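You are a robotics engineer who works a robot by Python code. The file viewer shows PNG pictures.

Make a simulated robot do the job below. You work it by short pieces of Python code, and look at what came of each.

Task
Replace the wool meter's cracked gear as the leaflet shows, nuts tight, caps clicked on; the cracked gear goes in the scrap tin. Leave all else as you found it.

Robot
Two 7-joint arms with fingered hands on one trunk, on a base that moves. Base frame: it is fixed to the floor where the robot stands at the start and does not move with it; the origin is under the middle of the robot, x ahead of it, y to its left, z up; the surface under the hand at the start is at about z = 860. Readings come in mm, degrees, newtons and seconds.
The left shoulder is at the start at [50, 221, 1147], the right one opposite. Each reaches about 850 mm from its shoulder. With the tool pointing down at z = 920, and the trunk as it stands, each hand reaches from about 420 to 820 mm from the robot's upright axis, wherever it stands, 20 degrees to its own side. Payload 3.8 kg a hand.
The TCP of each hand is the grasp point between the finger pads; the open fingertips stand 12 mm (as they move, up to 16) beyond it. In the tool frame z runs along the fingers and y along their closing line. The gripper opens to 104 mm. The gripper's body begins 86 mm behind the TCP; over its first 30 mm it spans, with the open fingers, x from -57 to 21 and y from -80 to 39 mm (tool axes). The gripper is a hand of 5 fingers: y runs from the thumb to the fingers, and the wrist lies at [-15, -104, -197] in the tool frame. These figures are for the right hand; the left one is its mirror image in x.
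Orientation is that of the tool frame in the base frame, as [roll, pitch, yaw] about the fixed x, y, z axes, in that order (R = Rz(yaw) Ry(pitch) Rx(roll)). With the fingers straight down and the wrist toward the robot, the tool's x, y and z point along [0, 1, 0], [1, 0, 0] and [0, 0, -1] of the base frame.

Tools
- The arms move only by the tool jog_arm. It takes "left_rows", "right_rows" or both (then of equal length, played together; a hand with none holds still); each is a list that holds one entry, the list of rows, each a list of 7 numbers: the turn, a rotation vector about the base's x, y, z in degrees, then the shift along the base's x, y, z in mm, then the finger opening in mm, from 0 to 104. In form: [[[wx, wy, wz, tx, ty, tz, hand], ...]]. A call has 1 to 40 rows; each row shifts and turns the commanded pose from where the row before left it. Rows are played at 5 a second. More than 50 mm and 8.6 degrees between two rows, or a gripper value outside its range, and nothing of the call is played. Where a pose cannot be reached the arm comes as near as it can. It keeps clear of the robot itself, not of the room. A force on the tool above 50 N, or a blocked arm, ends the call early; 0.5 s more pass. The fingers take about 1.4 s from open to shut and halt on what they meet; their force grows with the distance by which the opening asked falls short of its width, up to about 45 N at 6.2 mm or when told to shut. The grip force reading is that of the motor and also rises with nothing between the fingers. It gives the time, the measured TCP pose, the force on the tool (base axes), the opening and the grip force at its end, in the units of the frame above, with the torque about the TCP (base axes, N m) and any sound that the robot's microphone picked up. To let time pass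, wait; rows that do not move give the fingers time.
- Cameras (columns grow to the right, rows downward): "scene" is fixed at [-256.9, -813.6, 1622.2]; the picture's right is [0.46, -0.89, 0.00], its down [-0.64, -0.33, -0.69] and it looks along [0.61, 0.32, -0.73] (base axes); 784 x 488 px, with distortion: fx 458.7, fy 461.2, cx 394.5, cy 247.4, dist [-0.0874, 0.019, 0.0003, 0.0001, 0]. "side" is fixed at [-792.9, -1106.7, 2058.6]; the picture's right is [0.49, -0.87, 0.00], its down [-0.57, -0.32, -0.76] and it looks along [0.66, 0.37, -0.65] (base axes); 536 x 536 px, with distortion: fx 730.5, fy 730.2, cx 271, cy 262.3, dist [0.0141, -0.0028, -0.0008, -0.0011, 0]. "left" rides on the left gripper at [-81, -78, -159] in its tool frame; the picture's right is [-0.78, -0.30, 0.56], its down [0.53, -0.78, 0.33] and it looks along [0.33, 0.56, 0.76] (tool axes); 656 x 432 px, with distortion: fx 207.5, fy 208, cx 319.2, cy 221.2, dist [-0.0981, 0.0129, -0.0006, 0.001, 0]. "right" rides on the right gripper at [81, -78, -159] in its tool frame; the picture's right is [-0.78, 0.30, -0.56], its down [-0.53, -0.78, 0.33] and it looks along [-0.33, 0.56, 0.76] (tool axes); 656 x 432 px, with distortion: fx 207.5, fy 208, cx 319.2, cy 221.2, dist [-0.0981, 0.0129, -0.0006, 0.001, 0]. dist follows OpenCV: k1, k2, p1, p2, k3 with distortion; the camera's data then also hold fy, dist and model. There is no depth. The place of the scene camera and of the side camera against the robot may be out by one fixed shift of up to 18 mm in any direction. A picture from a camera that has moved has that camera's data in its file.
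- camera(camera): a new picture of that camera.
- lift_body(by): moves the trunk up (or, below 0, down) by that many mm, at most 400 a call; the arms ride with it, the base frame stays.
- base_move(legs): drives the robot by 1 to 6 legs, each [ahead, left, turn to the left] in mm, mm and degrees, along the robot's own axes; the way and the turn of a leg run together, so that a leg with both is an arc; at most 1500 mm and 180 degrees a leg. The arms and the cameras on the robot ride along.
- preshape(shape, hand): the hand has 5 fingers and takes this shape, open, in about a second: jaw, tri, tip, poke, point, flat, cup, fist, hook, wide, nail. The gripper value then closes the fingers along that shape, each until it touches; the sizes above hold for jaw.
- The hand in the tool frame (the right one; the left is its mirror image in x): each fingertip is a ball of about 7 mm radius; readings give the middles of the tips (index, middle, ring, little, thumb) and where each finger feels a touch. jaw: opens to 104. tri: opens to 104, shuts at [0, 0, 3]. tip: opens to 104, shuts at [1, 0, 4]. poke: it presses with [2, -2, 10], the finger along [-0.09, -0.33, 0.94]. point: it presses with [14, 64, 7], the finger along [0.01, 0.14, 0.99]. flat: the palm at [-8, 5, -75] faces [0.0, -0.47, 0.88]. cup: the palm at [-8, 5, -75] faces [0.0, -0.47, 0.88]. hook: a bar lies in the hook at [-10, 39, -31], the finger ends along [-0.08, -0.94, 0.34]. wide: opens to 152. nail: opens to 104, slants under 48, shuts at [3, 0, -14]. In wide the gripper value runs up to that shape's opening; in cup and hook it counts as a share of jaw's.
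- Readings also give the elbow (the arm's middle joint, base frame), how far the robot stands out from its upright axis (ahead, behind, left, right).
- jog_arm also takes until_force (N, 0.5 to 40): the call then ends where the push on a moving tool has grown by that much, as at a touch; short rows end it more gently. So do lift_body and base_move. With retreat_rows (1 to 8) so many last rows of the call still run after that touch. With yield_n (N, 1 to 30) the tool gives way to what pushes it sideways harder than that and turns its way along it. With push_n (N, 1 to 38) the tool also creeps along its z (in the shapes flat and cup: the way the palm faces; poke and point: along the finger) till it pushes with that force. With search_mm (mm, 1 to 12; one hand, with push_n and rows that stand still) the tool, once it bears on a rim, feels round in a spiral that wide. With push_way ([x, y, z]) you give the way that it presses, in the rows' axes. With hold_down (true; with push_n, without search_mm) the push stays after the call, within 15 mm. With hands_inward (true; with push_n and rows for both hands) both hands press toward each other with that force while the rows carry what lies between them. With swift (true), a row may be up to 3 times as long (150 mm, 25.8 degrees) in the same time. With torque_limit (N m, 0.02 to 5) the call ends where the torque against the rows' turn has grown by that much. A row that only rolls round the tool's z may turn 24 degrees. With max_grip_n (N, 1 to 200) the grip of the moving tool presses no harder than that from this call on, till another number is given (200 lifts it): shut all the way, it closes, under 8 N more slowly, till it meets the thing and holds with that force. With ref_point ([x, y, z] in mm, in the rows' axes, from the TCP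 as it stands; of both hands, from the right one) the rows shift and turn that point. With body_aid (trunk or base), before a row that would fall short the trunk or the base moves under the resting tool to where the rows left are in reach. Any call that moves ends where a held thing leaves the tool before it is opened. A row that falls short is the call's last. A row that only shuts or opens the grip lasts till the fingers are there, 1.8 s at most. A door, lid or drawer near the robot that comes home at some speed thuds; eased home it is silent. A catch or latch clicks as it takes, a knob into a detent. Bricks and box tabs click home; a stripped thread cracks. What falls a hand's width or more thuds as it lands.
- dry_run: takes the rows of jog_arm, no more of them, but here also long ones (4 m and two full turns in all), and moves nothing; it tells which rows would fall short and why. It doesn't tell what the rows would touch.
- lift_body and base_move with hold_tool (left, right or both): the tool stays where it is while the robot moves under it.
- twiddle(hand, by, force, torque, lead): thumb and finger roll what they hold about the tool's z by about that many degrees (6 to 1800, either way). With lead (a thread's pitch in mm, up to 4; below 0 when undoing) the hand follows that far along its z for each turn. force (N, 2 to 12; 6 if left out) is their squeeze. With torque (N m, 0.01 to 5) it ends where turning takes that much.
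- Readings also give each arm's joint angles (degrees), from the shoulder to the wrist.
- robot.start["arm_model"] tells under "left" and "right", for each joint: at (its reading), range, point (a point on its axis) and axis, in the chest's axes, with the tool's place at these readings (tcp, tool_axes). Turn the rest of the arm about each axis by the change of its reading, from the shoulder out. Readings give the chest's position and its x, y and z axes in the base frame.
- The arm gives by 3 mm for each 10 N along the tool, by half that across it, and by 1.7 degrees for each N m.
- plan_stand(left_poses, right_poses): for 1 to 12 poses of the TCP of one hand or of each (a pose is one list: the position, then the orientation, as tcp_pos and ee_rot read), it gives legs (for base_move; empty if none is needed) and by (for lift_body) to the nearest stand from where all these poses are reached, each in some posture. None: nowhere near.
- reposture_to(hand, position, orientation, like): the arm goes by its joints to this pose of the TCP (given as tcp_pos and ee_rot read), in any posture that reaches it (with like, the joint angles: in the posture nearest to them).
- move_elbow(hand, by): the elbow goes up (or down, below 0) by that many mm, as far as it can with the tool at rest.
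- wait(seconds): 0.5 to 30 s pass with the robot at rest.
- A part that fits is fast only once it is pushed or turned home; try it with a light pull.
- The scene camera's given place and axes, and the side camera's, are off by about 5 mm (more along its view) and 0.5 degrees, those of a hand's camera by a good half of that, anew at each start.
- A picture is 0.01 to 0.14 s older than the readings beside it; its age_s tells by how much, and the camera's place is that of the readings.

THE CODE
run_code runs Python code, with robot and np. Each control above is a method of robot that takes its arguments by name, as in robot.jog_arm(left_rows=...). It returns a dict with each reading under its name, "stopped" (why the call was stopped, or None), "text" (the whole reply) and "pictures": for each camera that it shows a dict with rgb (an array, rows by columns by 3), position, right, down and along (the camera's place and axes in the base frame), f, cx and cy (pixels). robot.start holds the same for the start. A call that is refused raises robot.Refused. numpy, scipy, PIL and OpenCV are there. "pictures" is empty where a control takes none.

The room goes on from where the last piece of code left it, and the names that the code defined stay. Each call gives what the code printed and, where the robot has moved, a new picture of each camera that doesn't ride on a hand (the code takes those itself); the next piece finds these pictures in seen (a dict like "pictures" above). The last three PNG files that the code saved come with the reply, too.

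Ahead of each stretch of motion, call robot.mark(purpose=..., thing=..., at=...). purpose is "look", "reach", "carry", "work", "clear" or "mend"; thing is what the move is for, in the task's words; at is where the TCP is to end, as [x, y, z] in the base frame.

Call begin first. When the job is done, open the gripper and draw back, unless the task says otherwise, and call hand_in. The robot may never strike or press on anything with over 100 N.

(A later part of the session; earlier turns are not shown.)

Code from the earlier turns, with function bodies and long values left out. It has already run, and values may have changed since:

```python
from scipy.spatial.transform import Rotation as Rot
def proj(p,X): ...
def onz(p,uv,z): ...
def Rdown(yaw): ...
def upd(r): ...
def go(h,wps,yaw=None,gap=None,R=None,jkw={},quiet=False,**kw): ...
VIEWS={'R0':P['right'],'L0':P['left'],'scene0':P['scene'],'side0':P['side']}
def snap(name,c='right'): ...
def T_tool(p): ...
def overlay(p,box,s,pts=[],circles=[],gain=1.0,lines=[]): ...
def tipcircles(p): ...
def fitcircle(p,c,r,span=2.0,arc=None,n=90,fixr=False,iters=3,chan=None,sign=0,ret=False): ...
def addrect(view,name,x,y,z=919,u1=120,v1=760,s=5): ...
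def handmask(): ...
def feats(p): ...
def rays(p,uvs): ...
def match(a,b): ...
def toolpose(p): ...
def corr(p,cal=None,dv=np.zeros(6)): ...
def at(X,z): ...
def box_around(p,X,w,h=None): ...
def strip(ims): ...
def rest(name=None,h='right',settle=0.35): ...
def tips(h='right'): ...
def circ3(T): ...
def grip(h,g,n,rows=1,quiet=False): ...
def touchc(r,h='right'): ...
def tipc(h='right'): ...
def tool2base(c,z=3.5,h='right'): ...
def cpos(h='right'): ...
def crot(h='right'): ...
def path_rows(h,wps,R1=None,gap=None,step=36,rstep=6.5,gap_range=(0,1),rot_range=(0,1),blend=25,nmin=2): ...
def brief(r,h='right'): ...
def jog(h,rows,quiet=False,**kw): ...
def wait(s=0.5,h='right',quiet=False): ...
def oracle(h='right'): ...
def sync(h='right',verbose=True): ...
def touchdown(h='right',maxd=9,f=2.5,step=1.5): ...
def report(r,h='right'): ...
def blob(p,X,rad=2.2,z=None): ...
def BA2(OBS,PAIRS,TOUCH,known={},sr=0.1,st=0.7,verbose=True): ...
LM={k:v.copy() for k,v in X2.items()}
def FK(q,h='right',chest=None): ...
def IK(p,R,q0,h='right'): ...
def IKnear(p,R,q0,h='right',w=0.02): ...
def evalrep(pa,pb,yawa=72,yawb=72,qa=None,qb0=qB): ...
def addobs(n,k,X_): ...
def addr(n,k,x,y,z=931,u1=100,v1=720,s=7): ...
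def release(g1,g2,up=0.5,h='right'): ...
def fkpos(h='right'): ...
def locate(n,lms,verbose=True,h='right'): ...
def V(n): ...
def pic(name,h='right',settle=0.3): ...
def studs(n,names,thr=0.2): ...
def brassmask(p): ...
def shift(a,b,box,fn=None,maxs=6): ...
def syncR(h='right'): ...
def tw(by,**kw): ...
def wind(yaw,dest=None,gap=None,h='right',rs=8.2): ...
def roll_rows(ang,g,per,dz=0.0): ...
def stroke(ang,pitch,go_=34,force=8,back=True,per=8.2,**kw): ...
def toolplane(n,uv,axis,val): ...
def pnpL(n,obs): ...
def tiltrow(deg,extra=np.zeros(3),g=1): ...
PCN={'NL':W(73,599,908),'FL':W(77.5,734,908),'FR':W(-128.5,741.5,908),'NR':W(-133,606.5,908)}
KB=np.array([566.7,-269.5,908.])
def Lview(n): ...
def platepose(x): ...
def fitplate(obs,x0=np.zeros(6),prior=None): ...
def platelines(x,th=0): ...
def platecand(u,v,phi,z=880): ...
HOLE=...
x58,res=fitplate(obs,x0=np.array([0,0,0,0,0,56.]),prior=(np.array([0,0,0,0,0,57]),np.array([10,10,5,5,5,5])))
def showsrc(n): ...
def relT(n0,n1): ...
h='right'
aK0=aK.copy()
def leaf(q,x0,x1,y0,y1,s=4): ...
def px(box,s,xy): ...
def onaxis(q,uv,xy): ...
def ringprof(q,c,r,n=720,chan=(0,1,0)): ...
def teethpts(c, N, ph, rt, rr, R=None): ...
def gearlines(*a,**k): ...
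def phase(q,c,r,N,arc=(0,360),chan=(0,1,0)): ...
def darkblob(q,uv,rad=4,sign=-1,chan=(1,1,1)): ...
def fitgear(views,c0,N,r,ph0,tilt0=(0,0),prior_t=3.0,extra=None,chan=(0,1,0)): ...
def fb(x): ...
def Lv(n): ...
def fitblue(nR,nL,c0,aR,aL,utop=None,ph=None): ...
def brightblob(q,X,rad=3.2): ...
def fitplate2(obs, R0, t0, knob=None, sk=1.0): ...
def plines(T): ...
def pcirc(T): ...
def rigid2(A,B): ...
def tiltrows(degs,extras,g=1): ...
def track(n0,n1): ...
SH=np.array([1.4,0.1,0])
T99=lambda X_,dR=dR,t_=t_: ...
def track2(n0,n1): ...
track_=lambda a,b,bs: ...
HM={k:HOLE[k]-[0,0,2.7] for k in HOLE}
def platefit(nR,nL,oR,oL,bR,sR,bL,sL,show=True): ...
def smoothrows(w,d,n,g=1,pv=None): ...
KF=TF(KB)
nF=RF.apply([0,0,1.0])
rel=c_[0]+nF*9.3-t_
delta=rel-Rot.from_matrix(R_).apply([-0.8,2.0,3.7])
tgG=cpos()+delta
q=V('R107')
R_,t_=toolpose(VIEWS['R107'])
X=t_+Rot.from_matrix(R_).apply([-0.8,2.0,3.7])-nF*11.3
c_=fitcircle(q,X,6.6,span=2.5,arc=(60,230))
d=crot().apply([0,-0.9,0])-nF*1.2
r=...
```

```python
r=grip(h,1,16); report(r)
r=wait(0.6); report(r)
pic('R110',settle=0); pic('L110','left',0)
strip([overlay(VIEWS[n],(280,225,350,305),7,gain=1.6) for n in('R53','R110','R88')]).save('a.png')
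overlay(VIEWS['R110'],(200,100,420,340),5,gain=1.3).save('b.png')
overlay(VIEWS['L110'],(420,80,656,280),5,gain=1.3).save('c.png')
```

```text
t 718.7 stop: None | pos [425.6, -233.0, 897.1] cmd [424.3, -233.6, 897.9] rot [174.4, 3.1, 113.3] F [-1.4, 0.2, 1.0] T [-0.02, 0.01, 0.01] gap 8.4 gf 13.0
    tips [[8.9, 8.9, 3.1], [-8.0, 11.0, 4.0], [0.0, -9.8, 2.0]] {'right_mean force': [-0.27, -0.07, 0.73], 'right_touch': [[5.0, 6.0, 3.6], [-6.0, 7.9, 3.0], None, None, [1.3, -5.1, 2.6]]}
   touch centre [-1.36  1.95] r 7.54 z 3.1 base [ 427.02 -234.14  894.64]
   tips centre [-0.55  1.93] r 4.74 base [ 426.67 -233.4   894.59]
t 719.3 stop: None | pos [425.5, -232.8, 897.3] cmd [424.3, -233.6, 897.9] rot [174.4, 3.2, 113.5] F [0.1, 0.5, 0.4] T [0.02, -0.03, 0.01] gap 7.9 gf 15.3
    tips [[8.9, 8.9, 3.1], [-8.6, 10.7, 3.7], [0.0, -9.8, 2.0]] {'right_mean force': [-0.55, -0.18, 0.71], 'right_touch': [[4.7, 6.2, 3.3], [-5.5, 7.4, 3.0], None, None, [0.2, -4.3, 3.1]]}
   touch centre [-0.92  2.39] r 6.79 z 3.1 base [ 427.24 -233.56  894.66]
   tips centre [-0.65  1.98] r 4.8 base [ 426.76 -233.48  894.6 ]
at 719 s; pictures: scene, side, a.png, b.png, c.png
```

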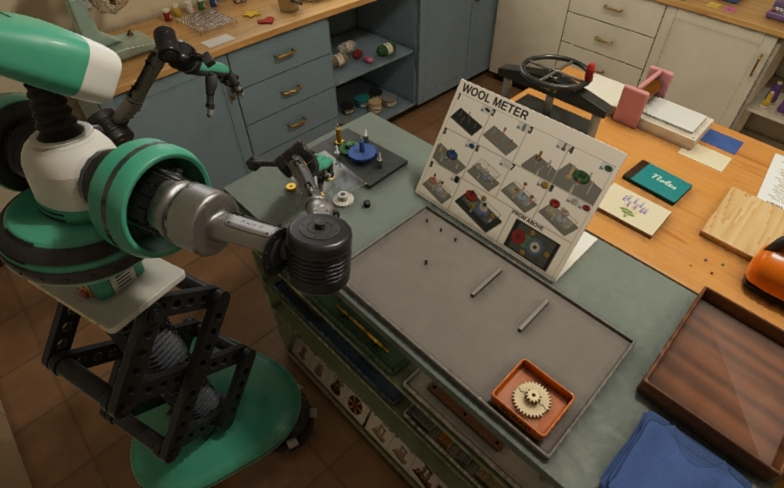

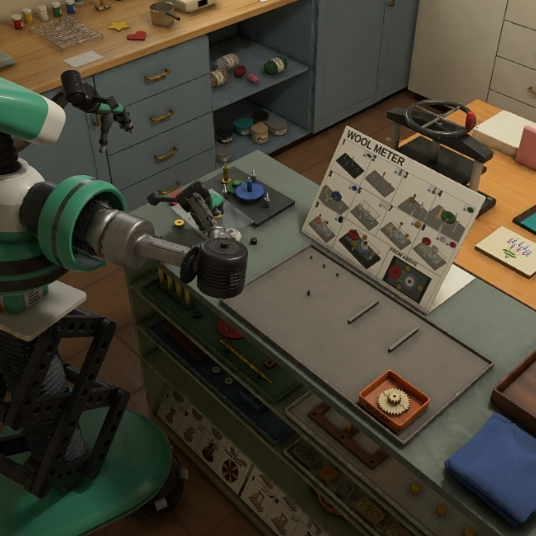

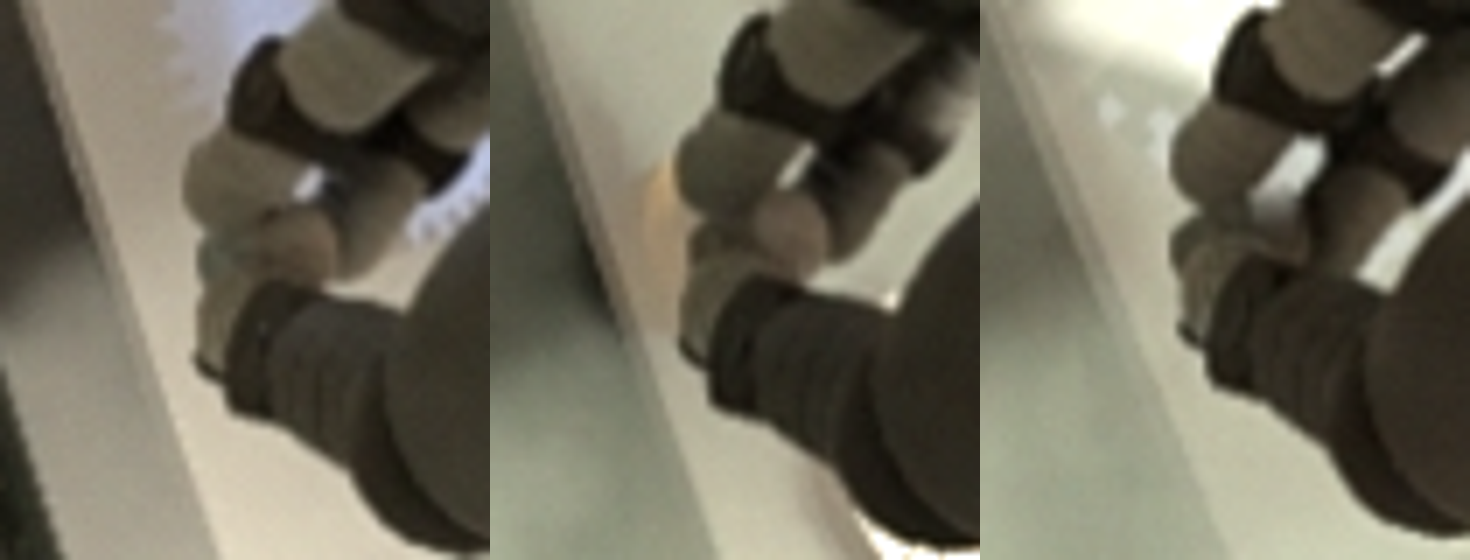

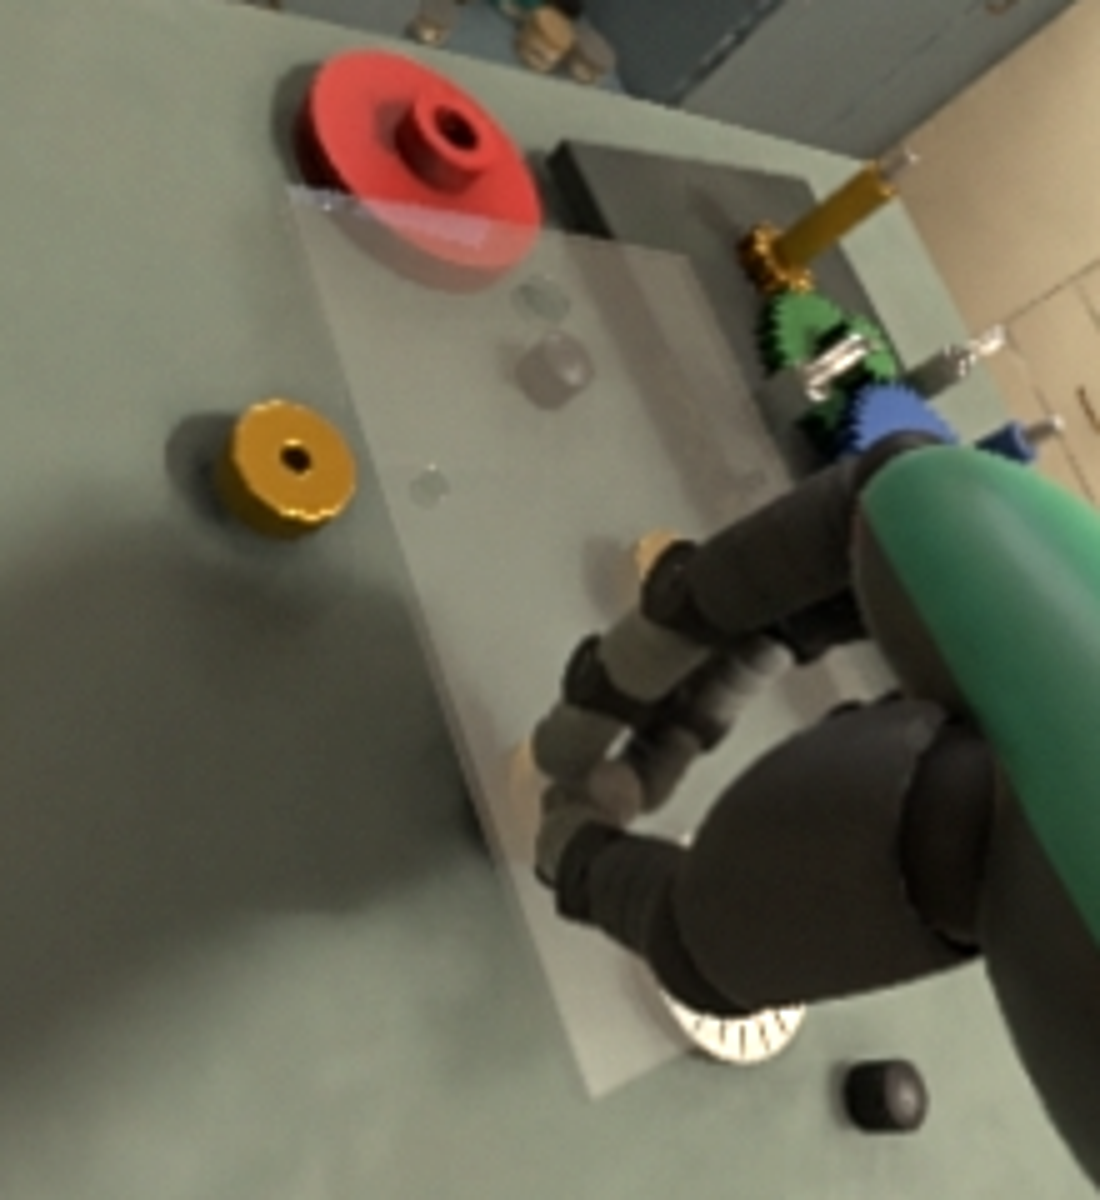

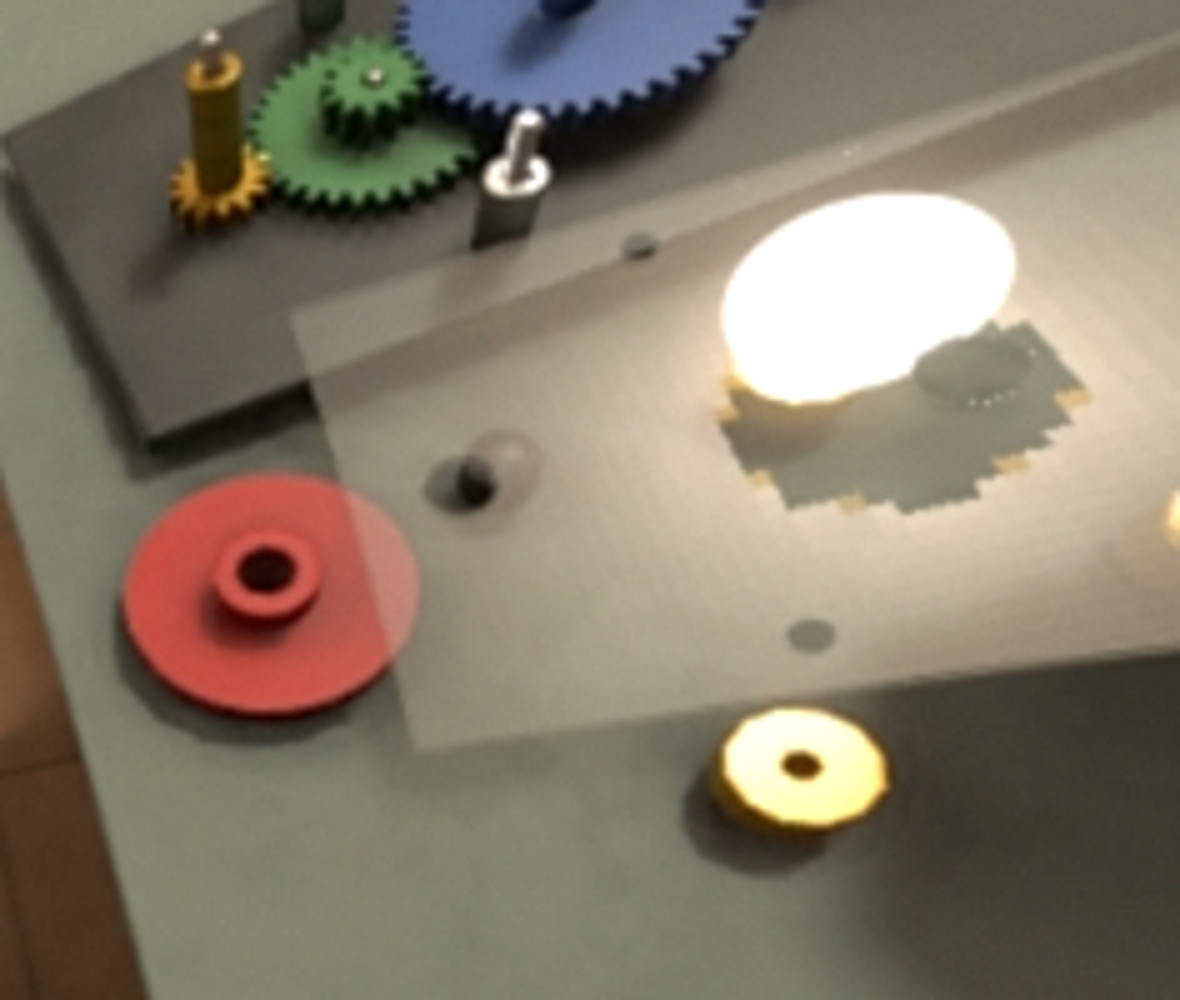

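```python
PV=np.array([-0.7,2.0,3.2])
Rz_=Rot.from_euler('z',-6.6,degrees=True)
Rt=Rz_*Rot.from_rotvec(aK0*14,degrees=True)*Rdown(120)
w=(Rt*crot().inv()).as_rotvec(degrees=True); print(w)
R=crot(); rows=[]
for a,d in zip((0.1,0.2,0.25,0.25,0.15,0.05,0,0),([0,0,0.3],[-0.3,0,0.8],[-0.6,0,1.5],[-0.8,0,2.5],[-0.8,0,3],[-0.5,0,3],[0,0,2],[0,0,1])):
    Q=Rot.from_rotvec(w*a,degrees=True); p_=R.apply(PV); rows.append([*(w*a),*(p_-Q.apply(p_)+d),1]); R=Q*R
r=jog(h,rows); report(r)
ns=[]
for i in range(3):
    n='R111_%d'%i; pic(n,settle=0); ns.append(n)
    if i<2: r=wait(0.7,quiet=True); print(r['right_finger_gap'],r['right_grasp_force'],[r['right_fingertips'][j] for j in(0,1,4)],[r['right_touch'][j] for j in (0,1,4)],r['right_mean force'])
pic('L111','left',0)
for a,b in zip(ns,ns[1:]): track_(a,b,((245,128,275,155),(320,140,345,165),(308,305,332,326)))
overlay(VIEWS[ns[-1]],(200,100,420,340),5,gain=1.3).save('b.png')
overlay(VIEWS['L111'],(420,80,656,280),5,gain=1.3).save('c.png')
```

```text
[ 6.43 -6.45  0.28]
t 721.2 stop: None | pos [421.8, -234.5, 910.6] cmd [421.0, -233.9, 911.6] rot [166.1, -0.1, 113.4] F [-1.3, -0.8, -2.0] T [-0.02, 0.12, -0.01] gap 6.6 gf 15.7
    tips [[7.4, 9.0, 4.6], [-8.1, 11.9, 4.6], [0.3, -7.8, 1.3]] {'right_touch': [[4.3, 7.3, 3.1], [-5.6, 8.5, 3.8], None, None, [1.2, -5.5, 5.4]]}
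   touch centre [-1.38  1.9 ] r 7.84 z 4.1 base [ 424.01 -234.14  908.69]
   tips centre [-1.75  2.97] r 3.96 base [ 425.11 -234.07  908.95]
6.7 16.3 [[7.4, 9.0, 4.6], [-8.1, 11.9, 4.6], [0.3, -7.8, 1.3]] [[4.9, 7.1, 2.5], [-6.1, 7.9, 4.2], [1.5, -6.5, 5.4]] [-0.17, -0.15, -1.94]
5.7 16.3 [[7.4, 9.0, 4.6], [-8.2, 12.2, 4.2], [0.3, -7.8, 1.3]] [[5.1, 7.3, 2.1], [-5.6, 6.8, 4.2], [1.5, -6.0, 4.5]] [0.23, 0.04, -1.79]
[[0.03, -0.09], [0.04, -0.05], [0.04, 0.08]]
[[0.0, -0.1], [0.09, -0.02], [-0.1, -0.1]]
at 723 s; pictures: scene, side, b.png, c.png
```

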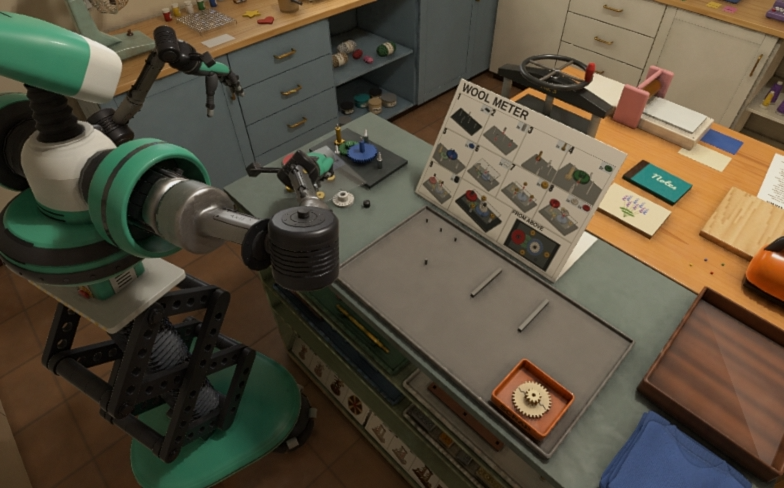

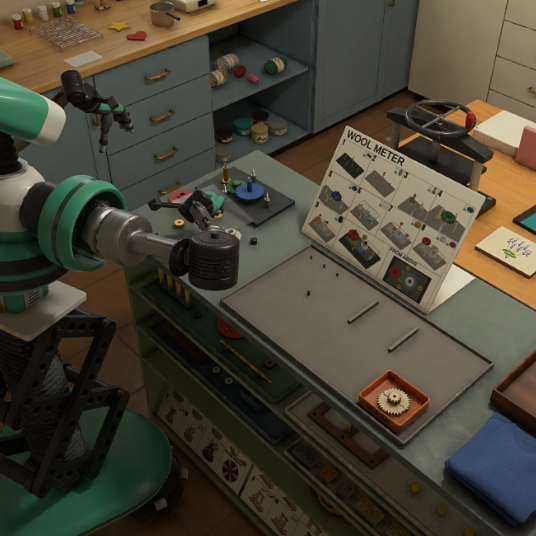

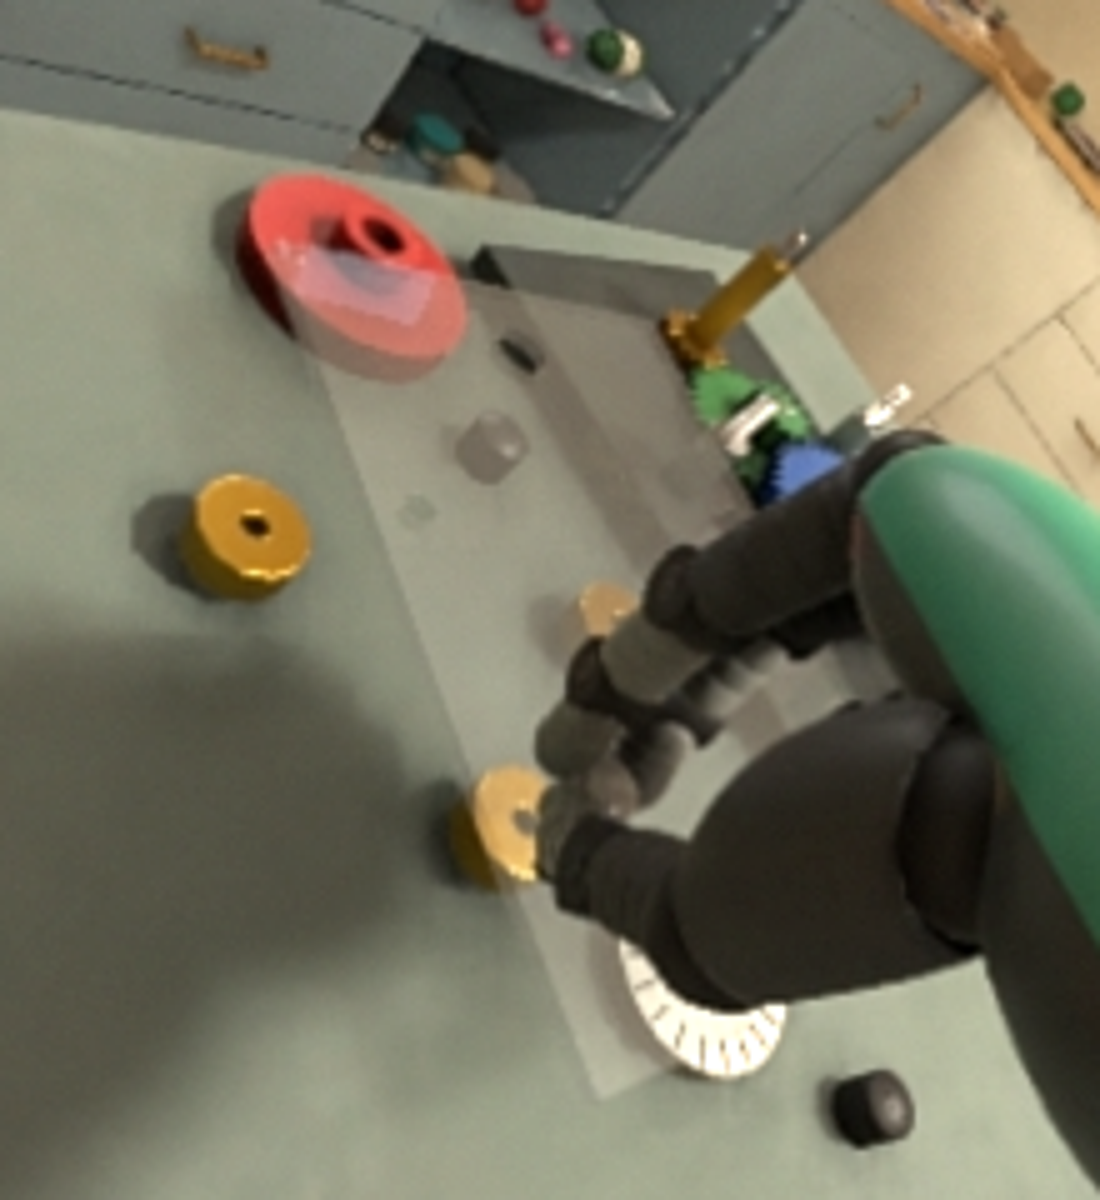

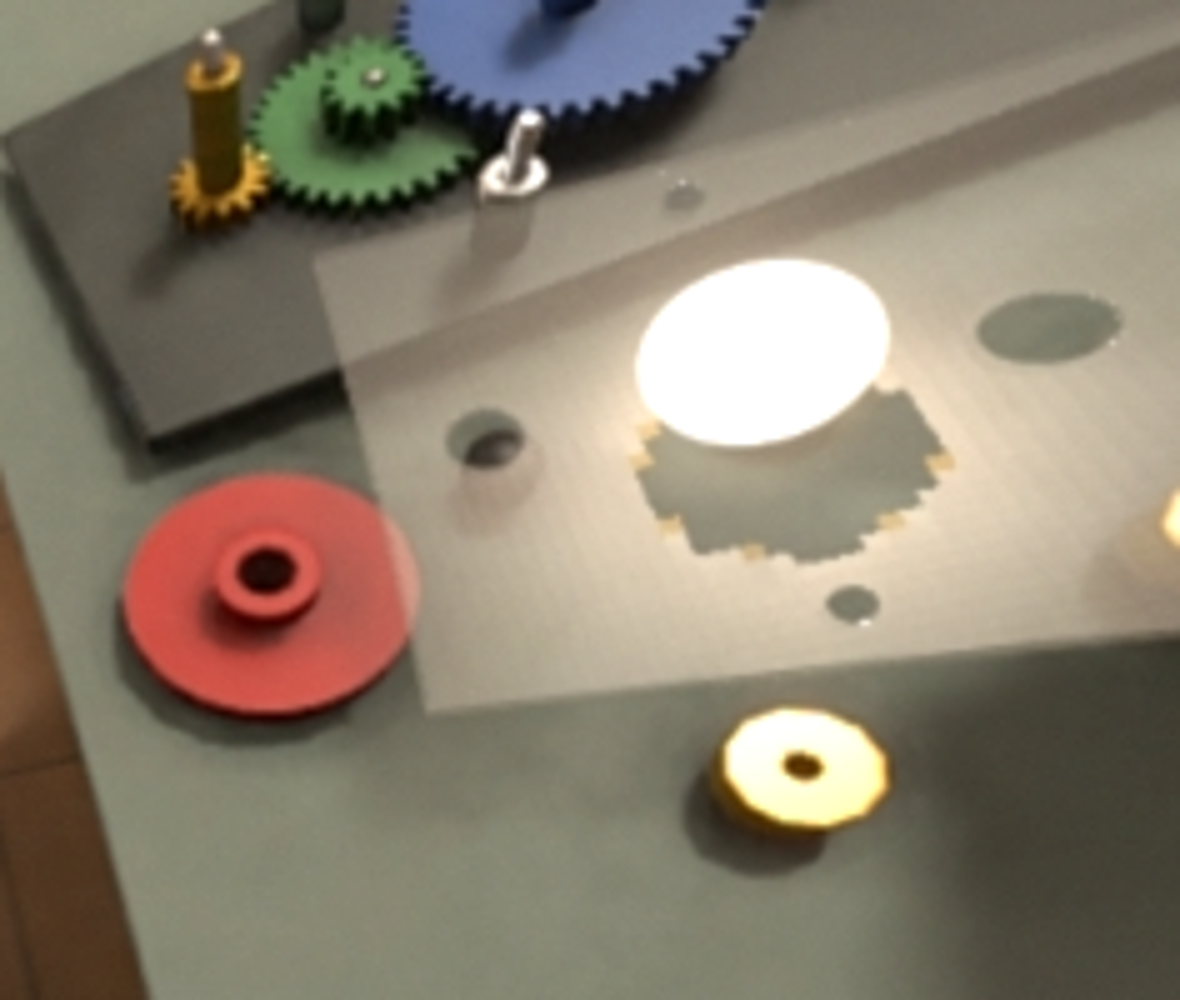

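```python
VIEWS['R111']=VIEWS['R111_2']
tt=locate('R111',[(LM['pinR'],px((200,100),5,(799,239))),(LM['nutFar'],px((200,100),5,(903,393))),(LM['nutNear'],px((200,100),5,(770,407)))])
KZ=9.0
def platefit(nR,nL,oR,oL,bR,sR,bL,sL,kt=(-1.5,2.6,3.5)):
    q=V(nR); ql=Lv(nL); R_,t_=toolpose(VIEWS[nR]); t_=t_+VIEWS[nR].get('dv',np.zeros(6))[3:]
    M=dict(HM); M.update(PCN)
    obs=[(q,M[k],px(bR,sR,v)) for k,v in oR.items()]+[(ql,M[k],px(bL,sL,v)) for k,v in oL.items()]
    x,T,res=fitplate2(obs,Rot.identity(),t_-[0,0,12],knob=t_+R_@np.array(kt),sk=1.5)
    print(x[:3].round(2),res.round(1))
    tgt={'R':LM['pinR'],'D':LM['pinD'],'near':LM['nutNear'],'far':LM['nutFar'],'right':LM['nutRight']}
    for k in HOLE: print(k,'off',(T(HOLE[k])-tgt[k])[:2].round(1),'top z',T(HOLE[k])[2].round(1))
    print('knob',(T(KB)-KB-SH).round(1),'foot in tool',(R_.T@(T(KB)-t_)).round(2))
    return x,T
x,T=platefit('R111','L111',dict(NL=(277,241),NR=(606,1097),R=(522,352),near=(416,512)),dict(FL=(312,260),NL=(427,714),R=(486,438),D=(1048,327),near=(853,604),far=(683,195)),(200,100),5,(420,80),5)
for k in PCN: print(k,T(PCN[k]).round(1))
e=T(PCN['FR'])-T(PCN['FL']); e/=np.linalg.norm(e); v=LM['nutNear']-T(PCN['FL']); v[2]=0; print('edge-spacer',np.linalg.norm(np.cross(v,[e[0],e[1],0]))-6.7)
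```

```text
R111 true tcp [ 421.38 -234.31  912.21] cmd [ 421.   -233.95  911.63] err [ 0.38 -0.36  0.58] res [[-0.2, 0.0], [0.2, -0.0], [0.5, -1.4]]
[ -2.63  -1.91 -10.92] [-1.6 -0.7  1.1  0.9 -1.9  1.4 -0.3 -0.5  1.  -4.2  1.1 -1.6 -0.7  1.1 -0.9 -0.5 -0.5  0.9 -0.   1.6  0.2  0.4  1.8]
R off [-122.6   17. ] top z 901.6
D off [-139.9   23.9] top z 904.5
near off [-129.3   31.2] top z 900.6
far off [-136.5   11.4] top z 905.8
right off [-152.3   28.9] top z 906.6
knob [-142.5   35.2   -4.9] foot in tool [-1.6   1.69  9.75]
NL [479.9 -88.1 897.6]
FL [ 600.2 -149.3  904. ]
FR [ 507.  -333.1  910.3]
NR [ 386.8 -271.9  903.9]
edge-spacer 0.22475691708438017
at 723 s; pictures: none, as the robot has not moved
```

```python
robot.mark(purpose='carry',thing='clear plate',at=[566,-270,920])
w=Rot.from_rotvec(np.radians(x[:3])).inv().as_rotvec(degrees=True); print(w)
r=jog(h,smoothrows(w,[-2,0,8],11)); report(r)
ns=[]
for i in range(3):
    n='R112_%d'%i; pic(n,settle=0); ns.append(n)
    if i<2: r=wait(0.7,quiet=True); print(r['right_finger_gap'],r['right_grasp_force'],[r['right_fingertips'][j] for j in(0,1,4)],[r['right_touch'][j] for j in (0,1,4)],r['right_mean force'])
pic('L112','left',0); VIEWS['R112']=VIEWS[ns[-1]]
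for a,b in zip(ns,ns[1:]): track_(a,b,((245,135,275,160),(320,145,345,170),(308,305,332,326)))
overlay(VIEWS['R112'],(200,100,420,340),5,gain=1.3).save('b.png')
overlay(VIEWS['L112'],(420,80,656,280),5,gain=1.3).save('c.png')
```

```text
[ 2.63  1.91 10.92]
t 725.1 stop: None | pos [419.0, -234.1, 917.8] cmd [419.2, -234.6, 919.7] rot [166.5, -3.3, 123.8] F [-0.7, 0.6, -1.7] T [-0.06, 0.14, 0.0] gap 6.4 gf 16.0
    tips [[9.2, 9.2, 3.9], [-8.0, 11.9, 2.7], [2.2, -7.7, 2.6]] {'right_touch': [[5.9, 6.9, 2.7], [-5.1, 7.2, 2.8], None, None, [1.8, -5.2, 5.4]]}
   touch centre [0.26 2.07] r 7.43 z 3.6 base [ 421.32 -232.63  916.78]
   tips centre [-0.53  3.33] r 4.37 base [ 422.8  -232.61  917.04]
6.3 16.2 [[9.2, 9.2, 3.9], [-8.0, 11.9, 2.7], [2.2, -7.7, 2.6]] [[6.0, 7.0, 2.8], [-6.2, 7.8, 3.0], [2.3, -5.5, 4.3]] [-0.23, -0.18, -1.59]
6.3 15.3 [[9.2, 9.2, 3.9], [-8.0, 11.9, 2.7], [2.2, -7.7, 2.6]] [[6.1, 6.9, 2.4], [-6.1, 7.7, 2.4], [1.7, -5.1, 5.2]] [-0.05, 0.08, -1.84]
[[-0.23, 0.09], [-0.05, 0.01], [0.01, 0.03]]
[[0.03, 0.01], [0.07, 0.01], [0.02, 0.01]]
at 727 s; pictures: scene, side, b.png, c.png
```

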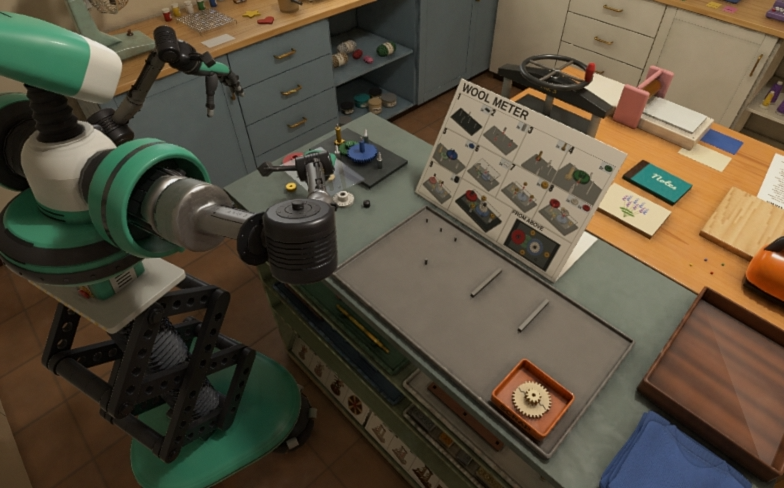

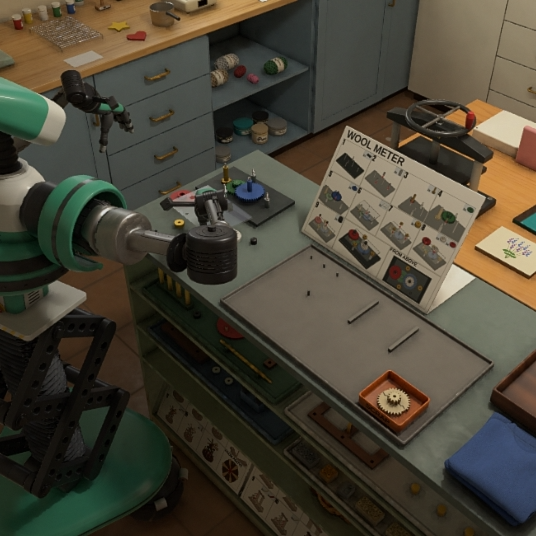

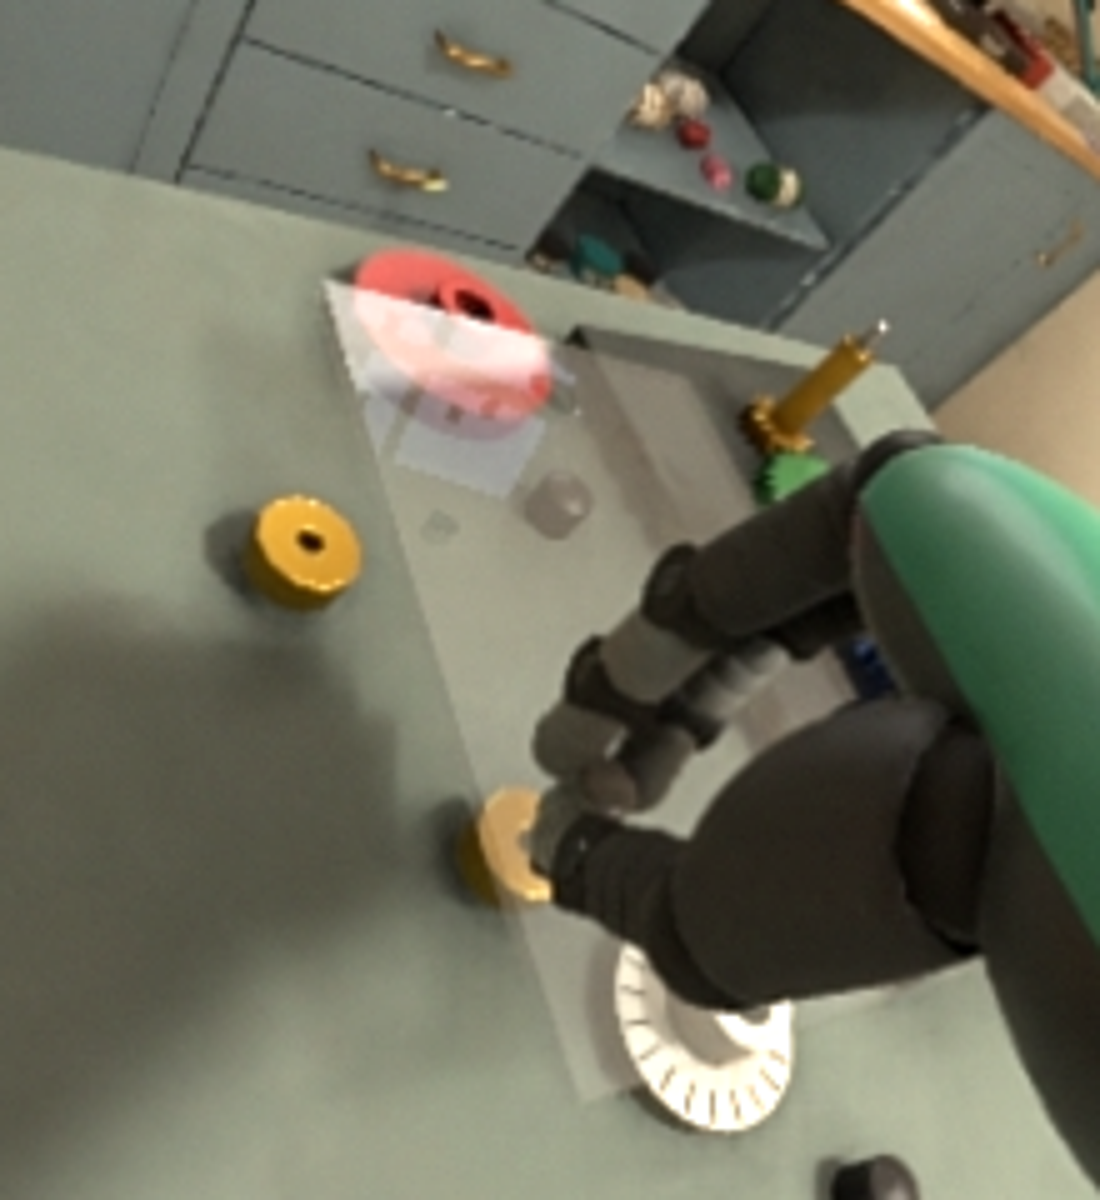

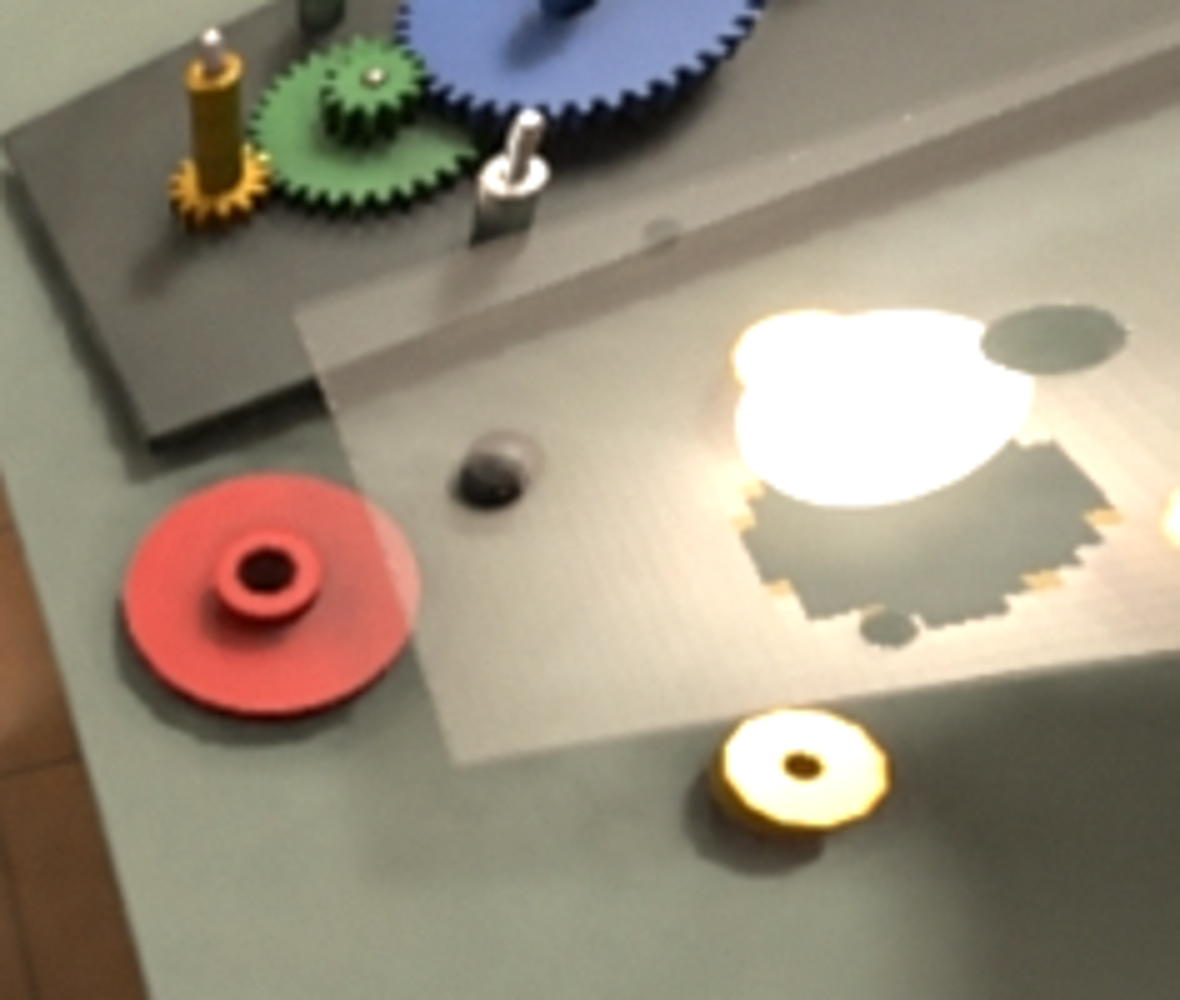

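```python
tt=locate('R112',[(LM['pinR'],px((200,100),5,(882,327)))])
x,T=platefit('R112','L112',dict(NL=(326,280),NR=(586,1101),FL=(690,378),near=(439,526)),dict(FL=(295,305),NL=(457,766),R=(489,480),D=(1054,340),near=(888,628),far=(661,233)),(200,100),5,(420,80),5,kt=(-0.3,2.6,3.5))
for k in PCN: print(k,T(PCN[k]).round(1))
e=T(PCN['FR'])-T(PCN['FL']); e/=np.linalg.norm(e); v=LM['nutNear']-T(PCN['FL']); v[2]=0; print('edge-spacer',np.linalg.norm(np.cross(v,[e[0],e[1],0]))-6.7)
def inhand(n,x):
    R_,t_=toolpose(VIEWS[n]); Rr=Rot.from_matrix(R_).inv()*Rot.from_rotvec(np.radians(x[:3]))*Rdown(120); return Rr.as_rotvec(degrees=True).round(1)
print('in hand now',inhand('R112',x),'before',inhand('R111',np.array([-2.63,-1.91,-10.92])),'first good',inhand('R58',x58),'tip',inhand('R103',np.array([2.92,0.71,-8.74])))
strip([overlay(VIEWS[n],(285,225,350,300),6,gain=1.6) for n in('R58','R111','R112')]).save('a.png')
```

```text
R112 true tcp [ 418.87 -234.52  918.48] cmd [ 419.23 -234.58  919.68] err [-0.36  0.05 -1.2 ] res [[0.1, -0.1]]
[-2.99  0.72 -6.85] [-1.2 -0.3  0.8 -0.9  0.2 -0.4  0.   0.5  1.6 -1.4  0.8 -2.  -0.1  1.3 -1.6  0.4  0.2  1.8  1.4  0.1  0.8 -0.5  1.3]
R off [-132.4   24.2] top z 901.9
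D off [-143.5   28.2] top z 907.1
near off [-137.3   33.3] top z 904.5
far off [-141.1   20.4] top z 905.1
right off [-151.4   31.2] top z 910.7
knob [-145.4   35.4    0.6] foot in tool [-2.33  1.1  10.34]
NL [466.4 -84.6 900.2]
FL [ 590.8 -137.2  901. ]
FR [ 511.1 -327.   911.9]
NR [ 386.7 -274.4  911.2]
edge-spacer 10.07066798824902
in hand now [15.3 -6.9 10.1] before [13.2 -3.7  3.8] first good [13.3 -2.8 -0.9] tip [9.9 1.1 7.1]
at 727 s; pictures: a.png
```

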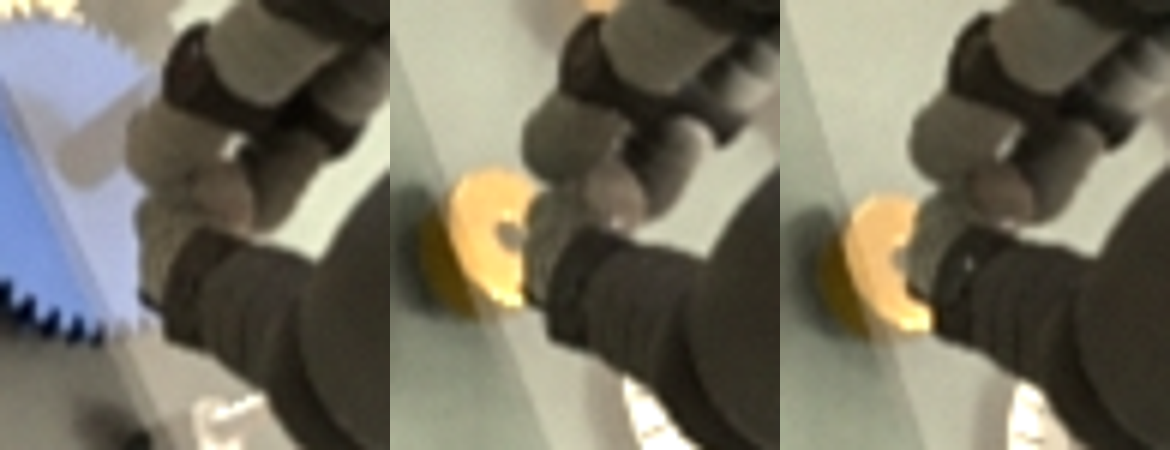

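```python
Rt=Rot.from_euler('z',4.3,degrees=True)*Rot.from_rotvec(aK0*14,degrees=True)*Rdown(120)
w=(Rt*crot().inv()).as_rotvec(degrees=True); print(w)
r=jog(h,smoothrows(w,[0,0,5],8)); report(r)
ns=[]
for i in range(3):
    n='R113_%d'%i; pic(n,settle=0); ns.append(n)
    if i<2: r=wait(0.7,quiet=True); print(r['right_finger_gap'],r['right_grasp_force'],[r['right_fingertips'][j] for j in(0,1,4)],[r['right_touch'][j] for j in (0,1,4)],r['right_mean force'])
pic('L113','left',0); VIEWS['R113']=VIEWS[ns[-1]]
for a,b in zip(ns,ns[1:]): track_(a,b,((245,135,275,160),(320,145,345,170),(308,305,332,326)))
overlay(VIEWS['R113'],(200,100,420,340),5,gain=1.3).save('b.png')
overlay(VIEWS['L113'],(420,80,656,280),5,gain=1.3).save('c.png')
```

```text
[-2.44 -2.15 -0.02]
t 728.2 stop: None | pos [419.9, -234.8, 924.7] cmd [419.1, -234.5, 924.6] rot [166.0, -0.2, 124.5] F [-0.3, 0.0, -2.7] T [-0.05, 0.11, -0.03] gap 6.8 gf 16.0
    tips [[8.7, 7.2, 3.3], [-8.0, 11.9, 2.7], [0.1, -9.1, 1.6]] {'right_touch': [[4.8, 6.1, 2.9], [-6.3, 8.0, 2.5], None, None, [1.2, -5.5, 5.6]]}
   touch centre [-1.66  1.75] r 7.79 z 3.7 base [ 422.16 -234.4   921.65]
   tips centre [-1.7   2.27] r 4.51 base [ 422.6  -234.15  921.78]
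6.8 15.3 [[8.7, 7.2, 3.3], [-8.0, 11.9, 2.7], [0.1, -9.1, 1.6]] [[5.5, 5.6, 2.5], [-6.6, 7.7, 3.3], [0.8, -5.3, 5.4]] [0.14, 0.15, -1.72]
6.8 16.4 [[8.7, 7.2, 3.3], [-8.0, 11.9, 2.7], [0.1, -9.1, 1.6]] [[5.6, 5.9, 3.2], [-5.6, 7.6, 2.7], [0.6, -6.3, 4.9]] [0.17, 0.15, -1.46]
[[-0.23, 0.01], [0.3, 0.01], [-0.02, -0.01]]
[[0.04, -0.02], [0.06, 0.02], [0.05, -0.0]]
at 730 s; pictures: scene, side, b.png, c.png
```

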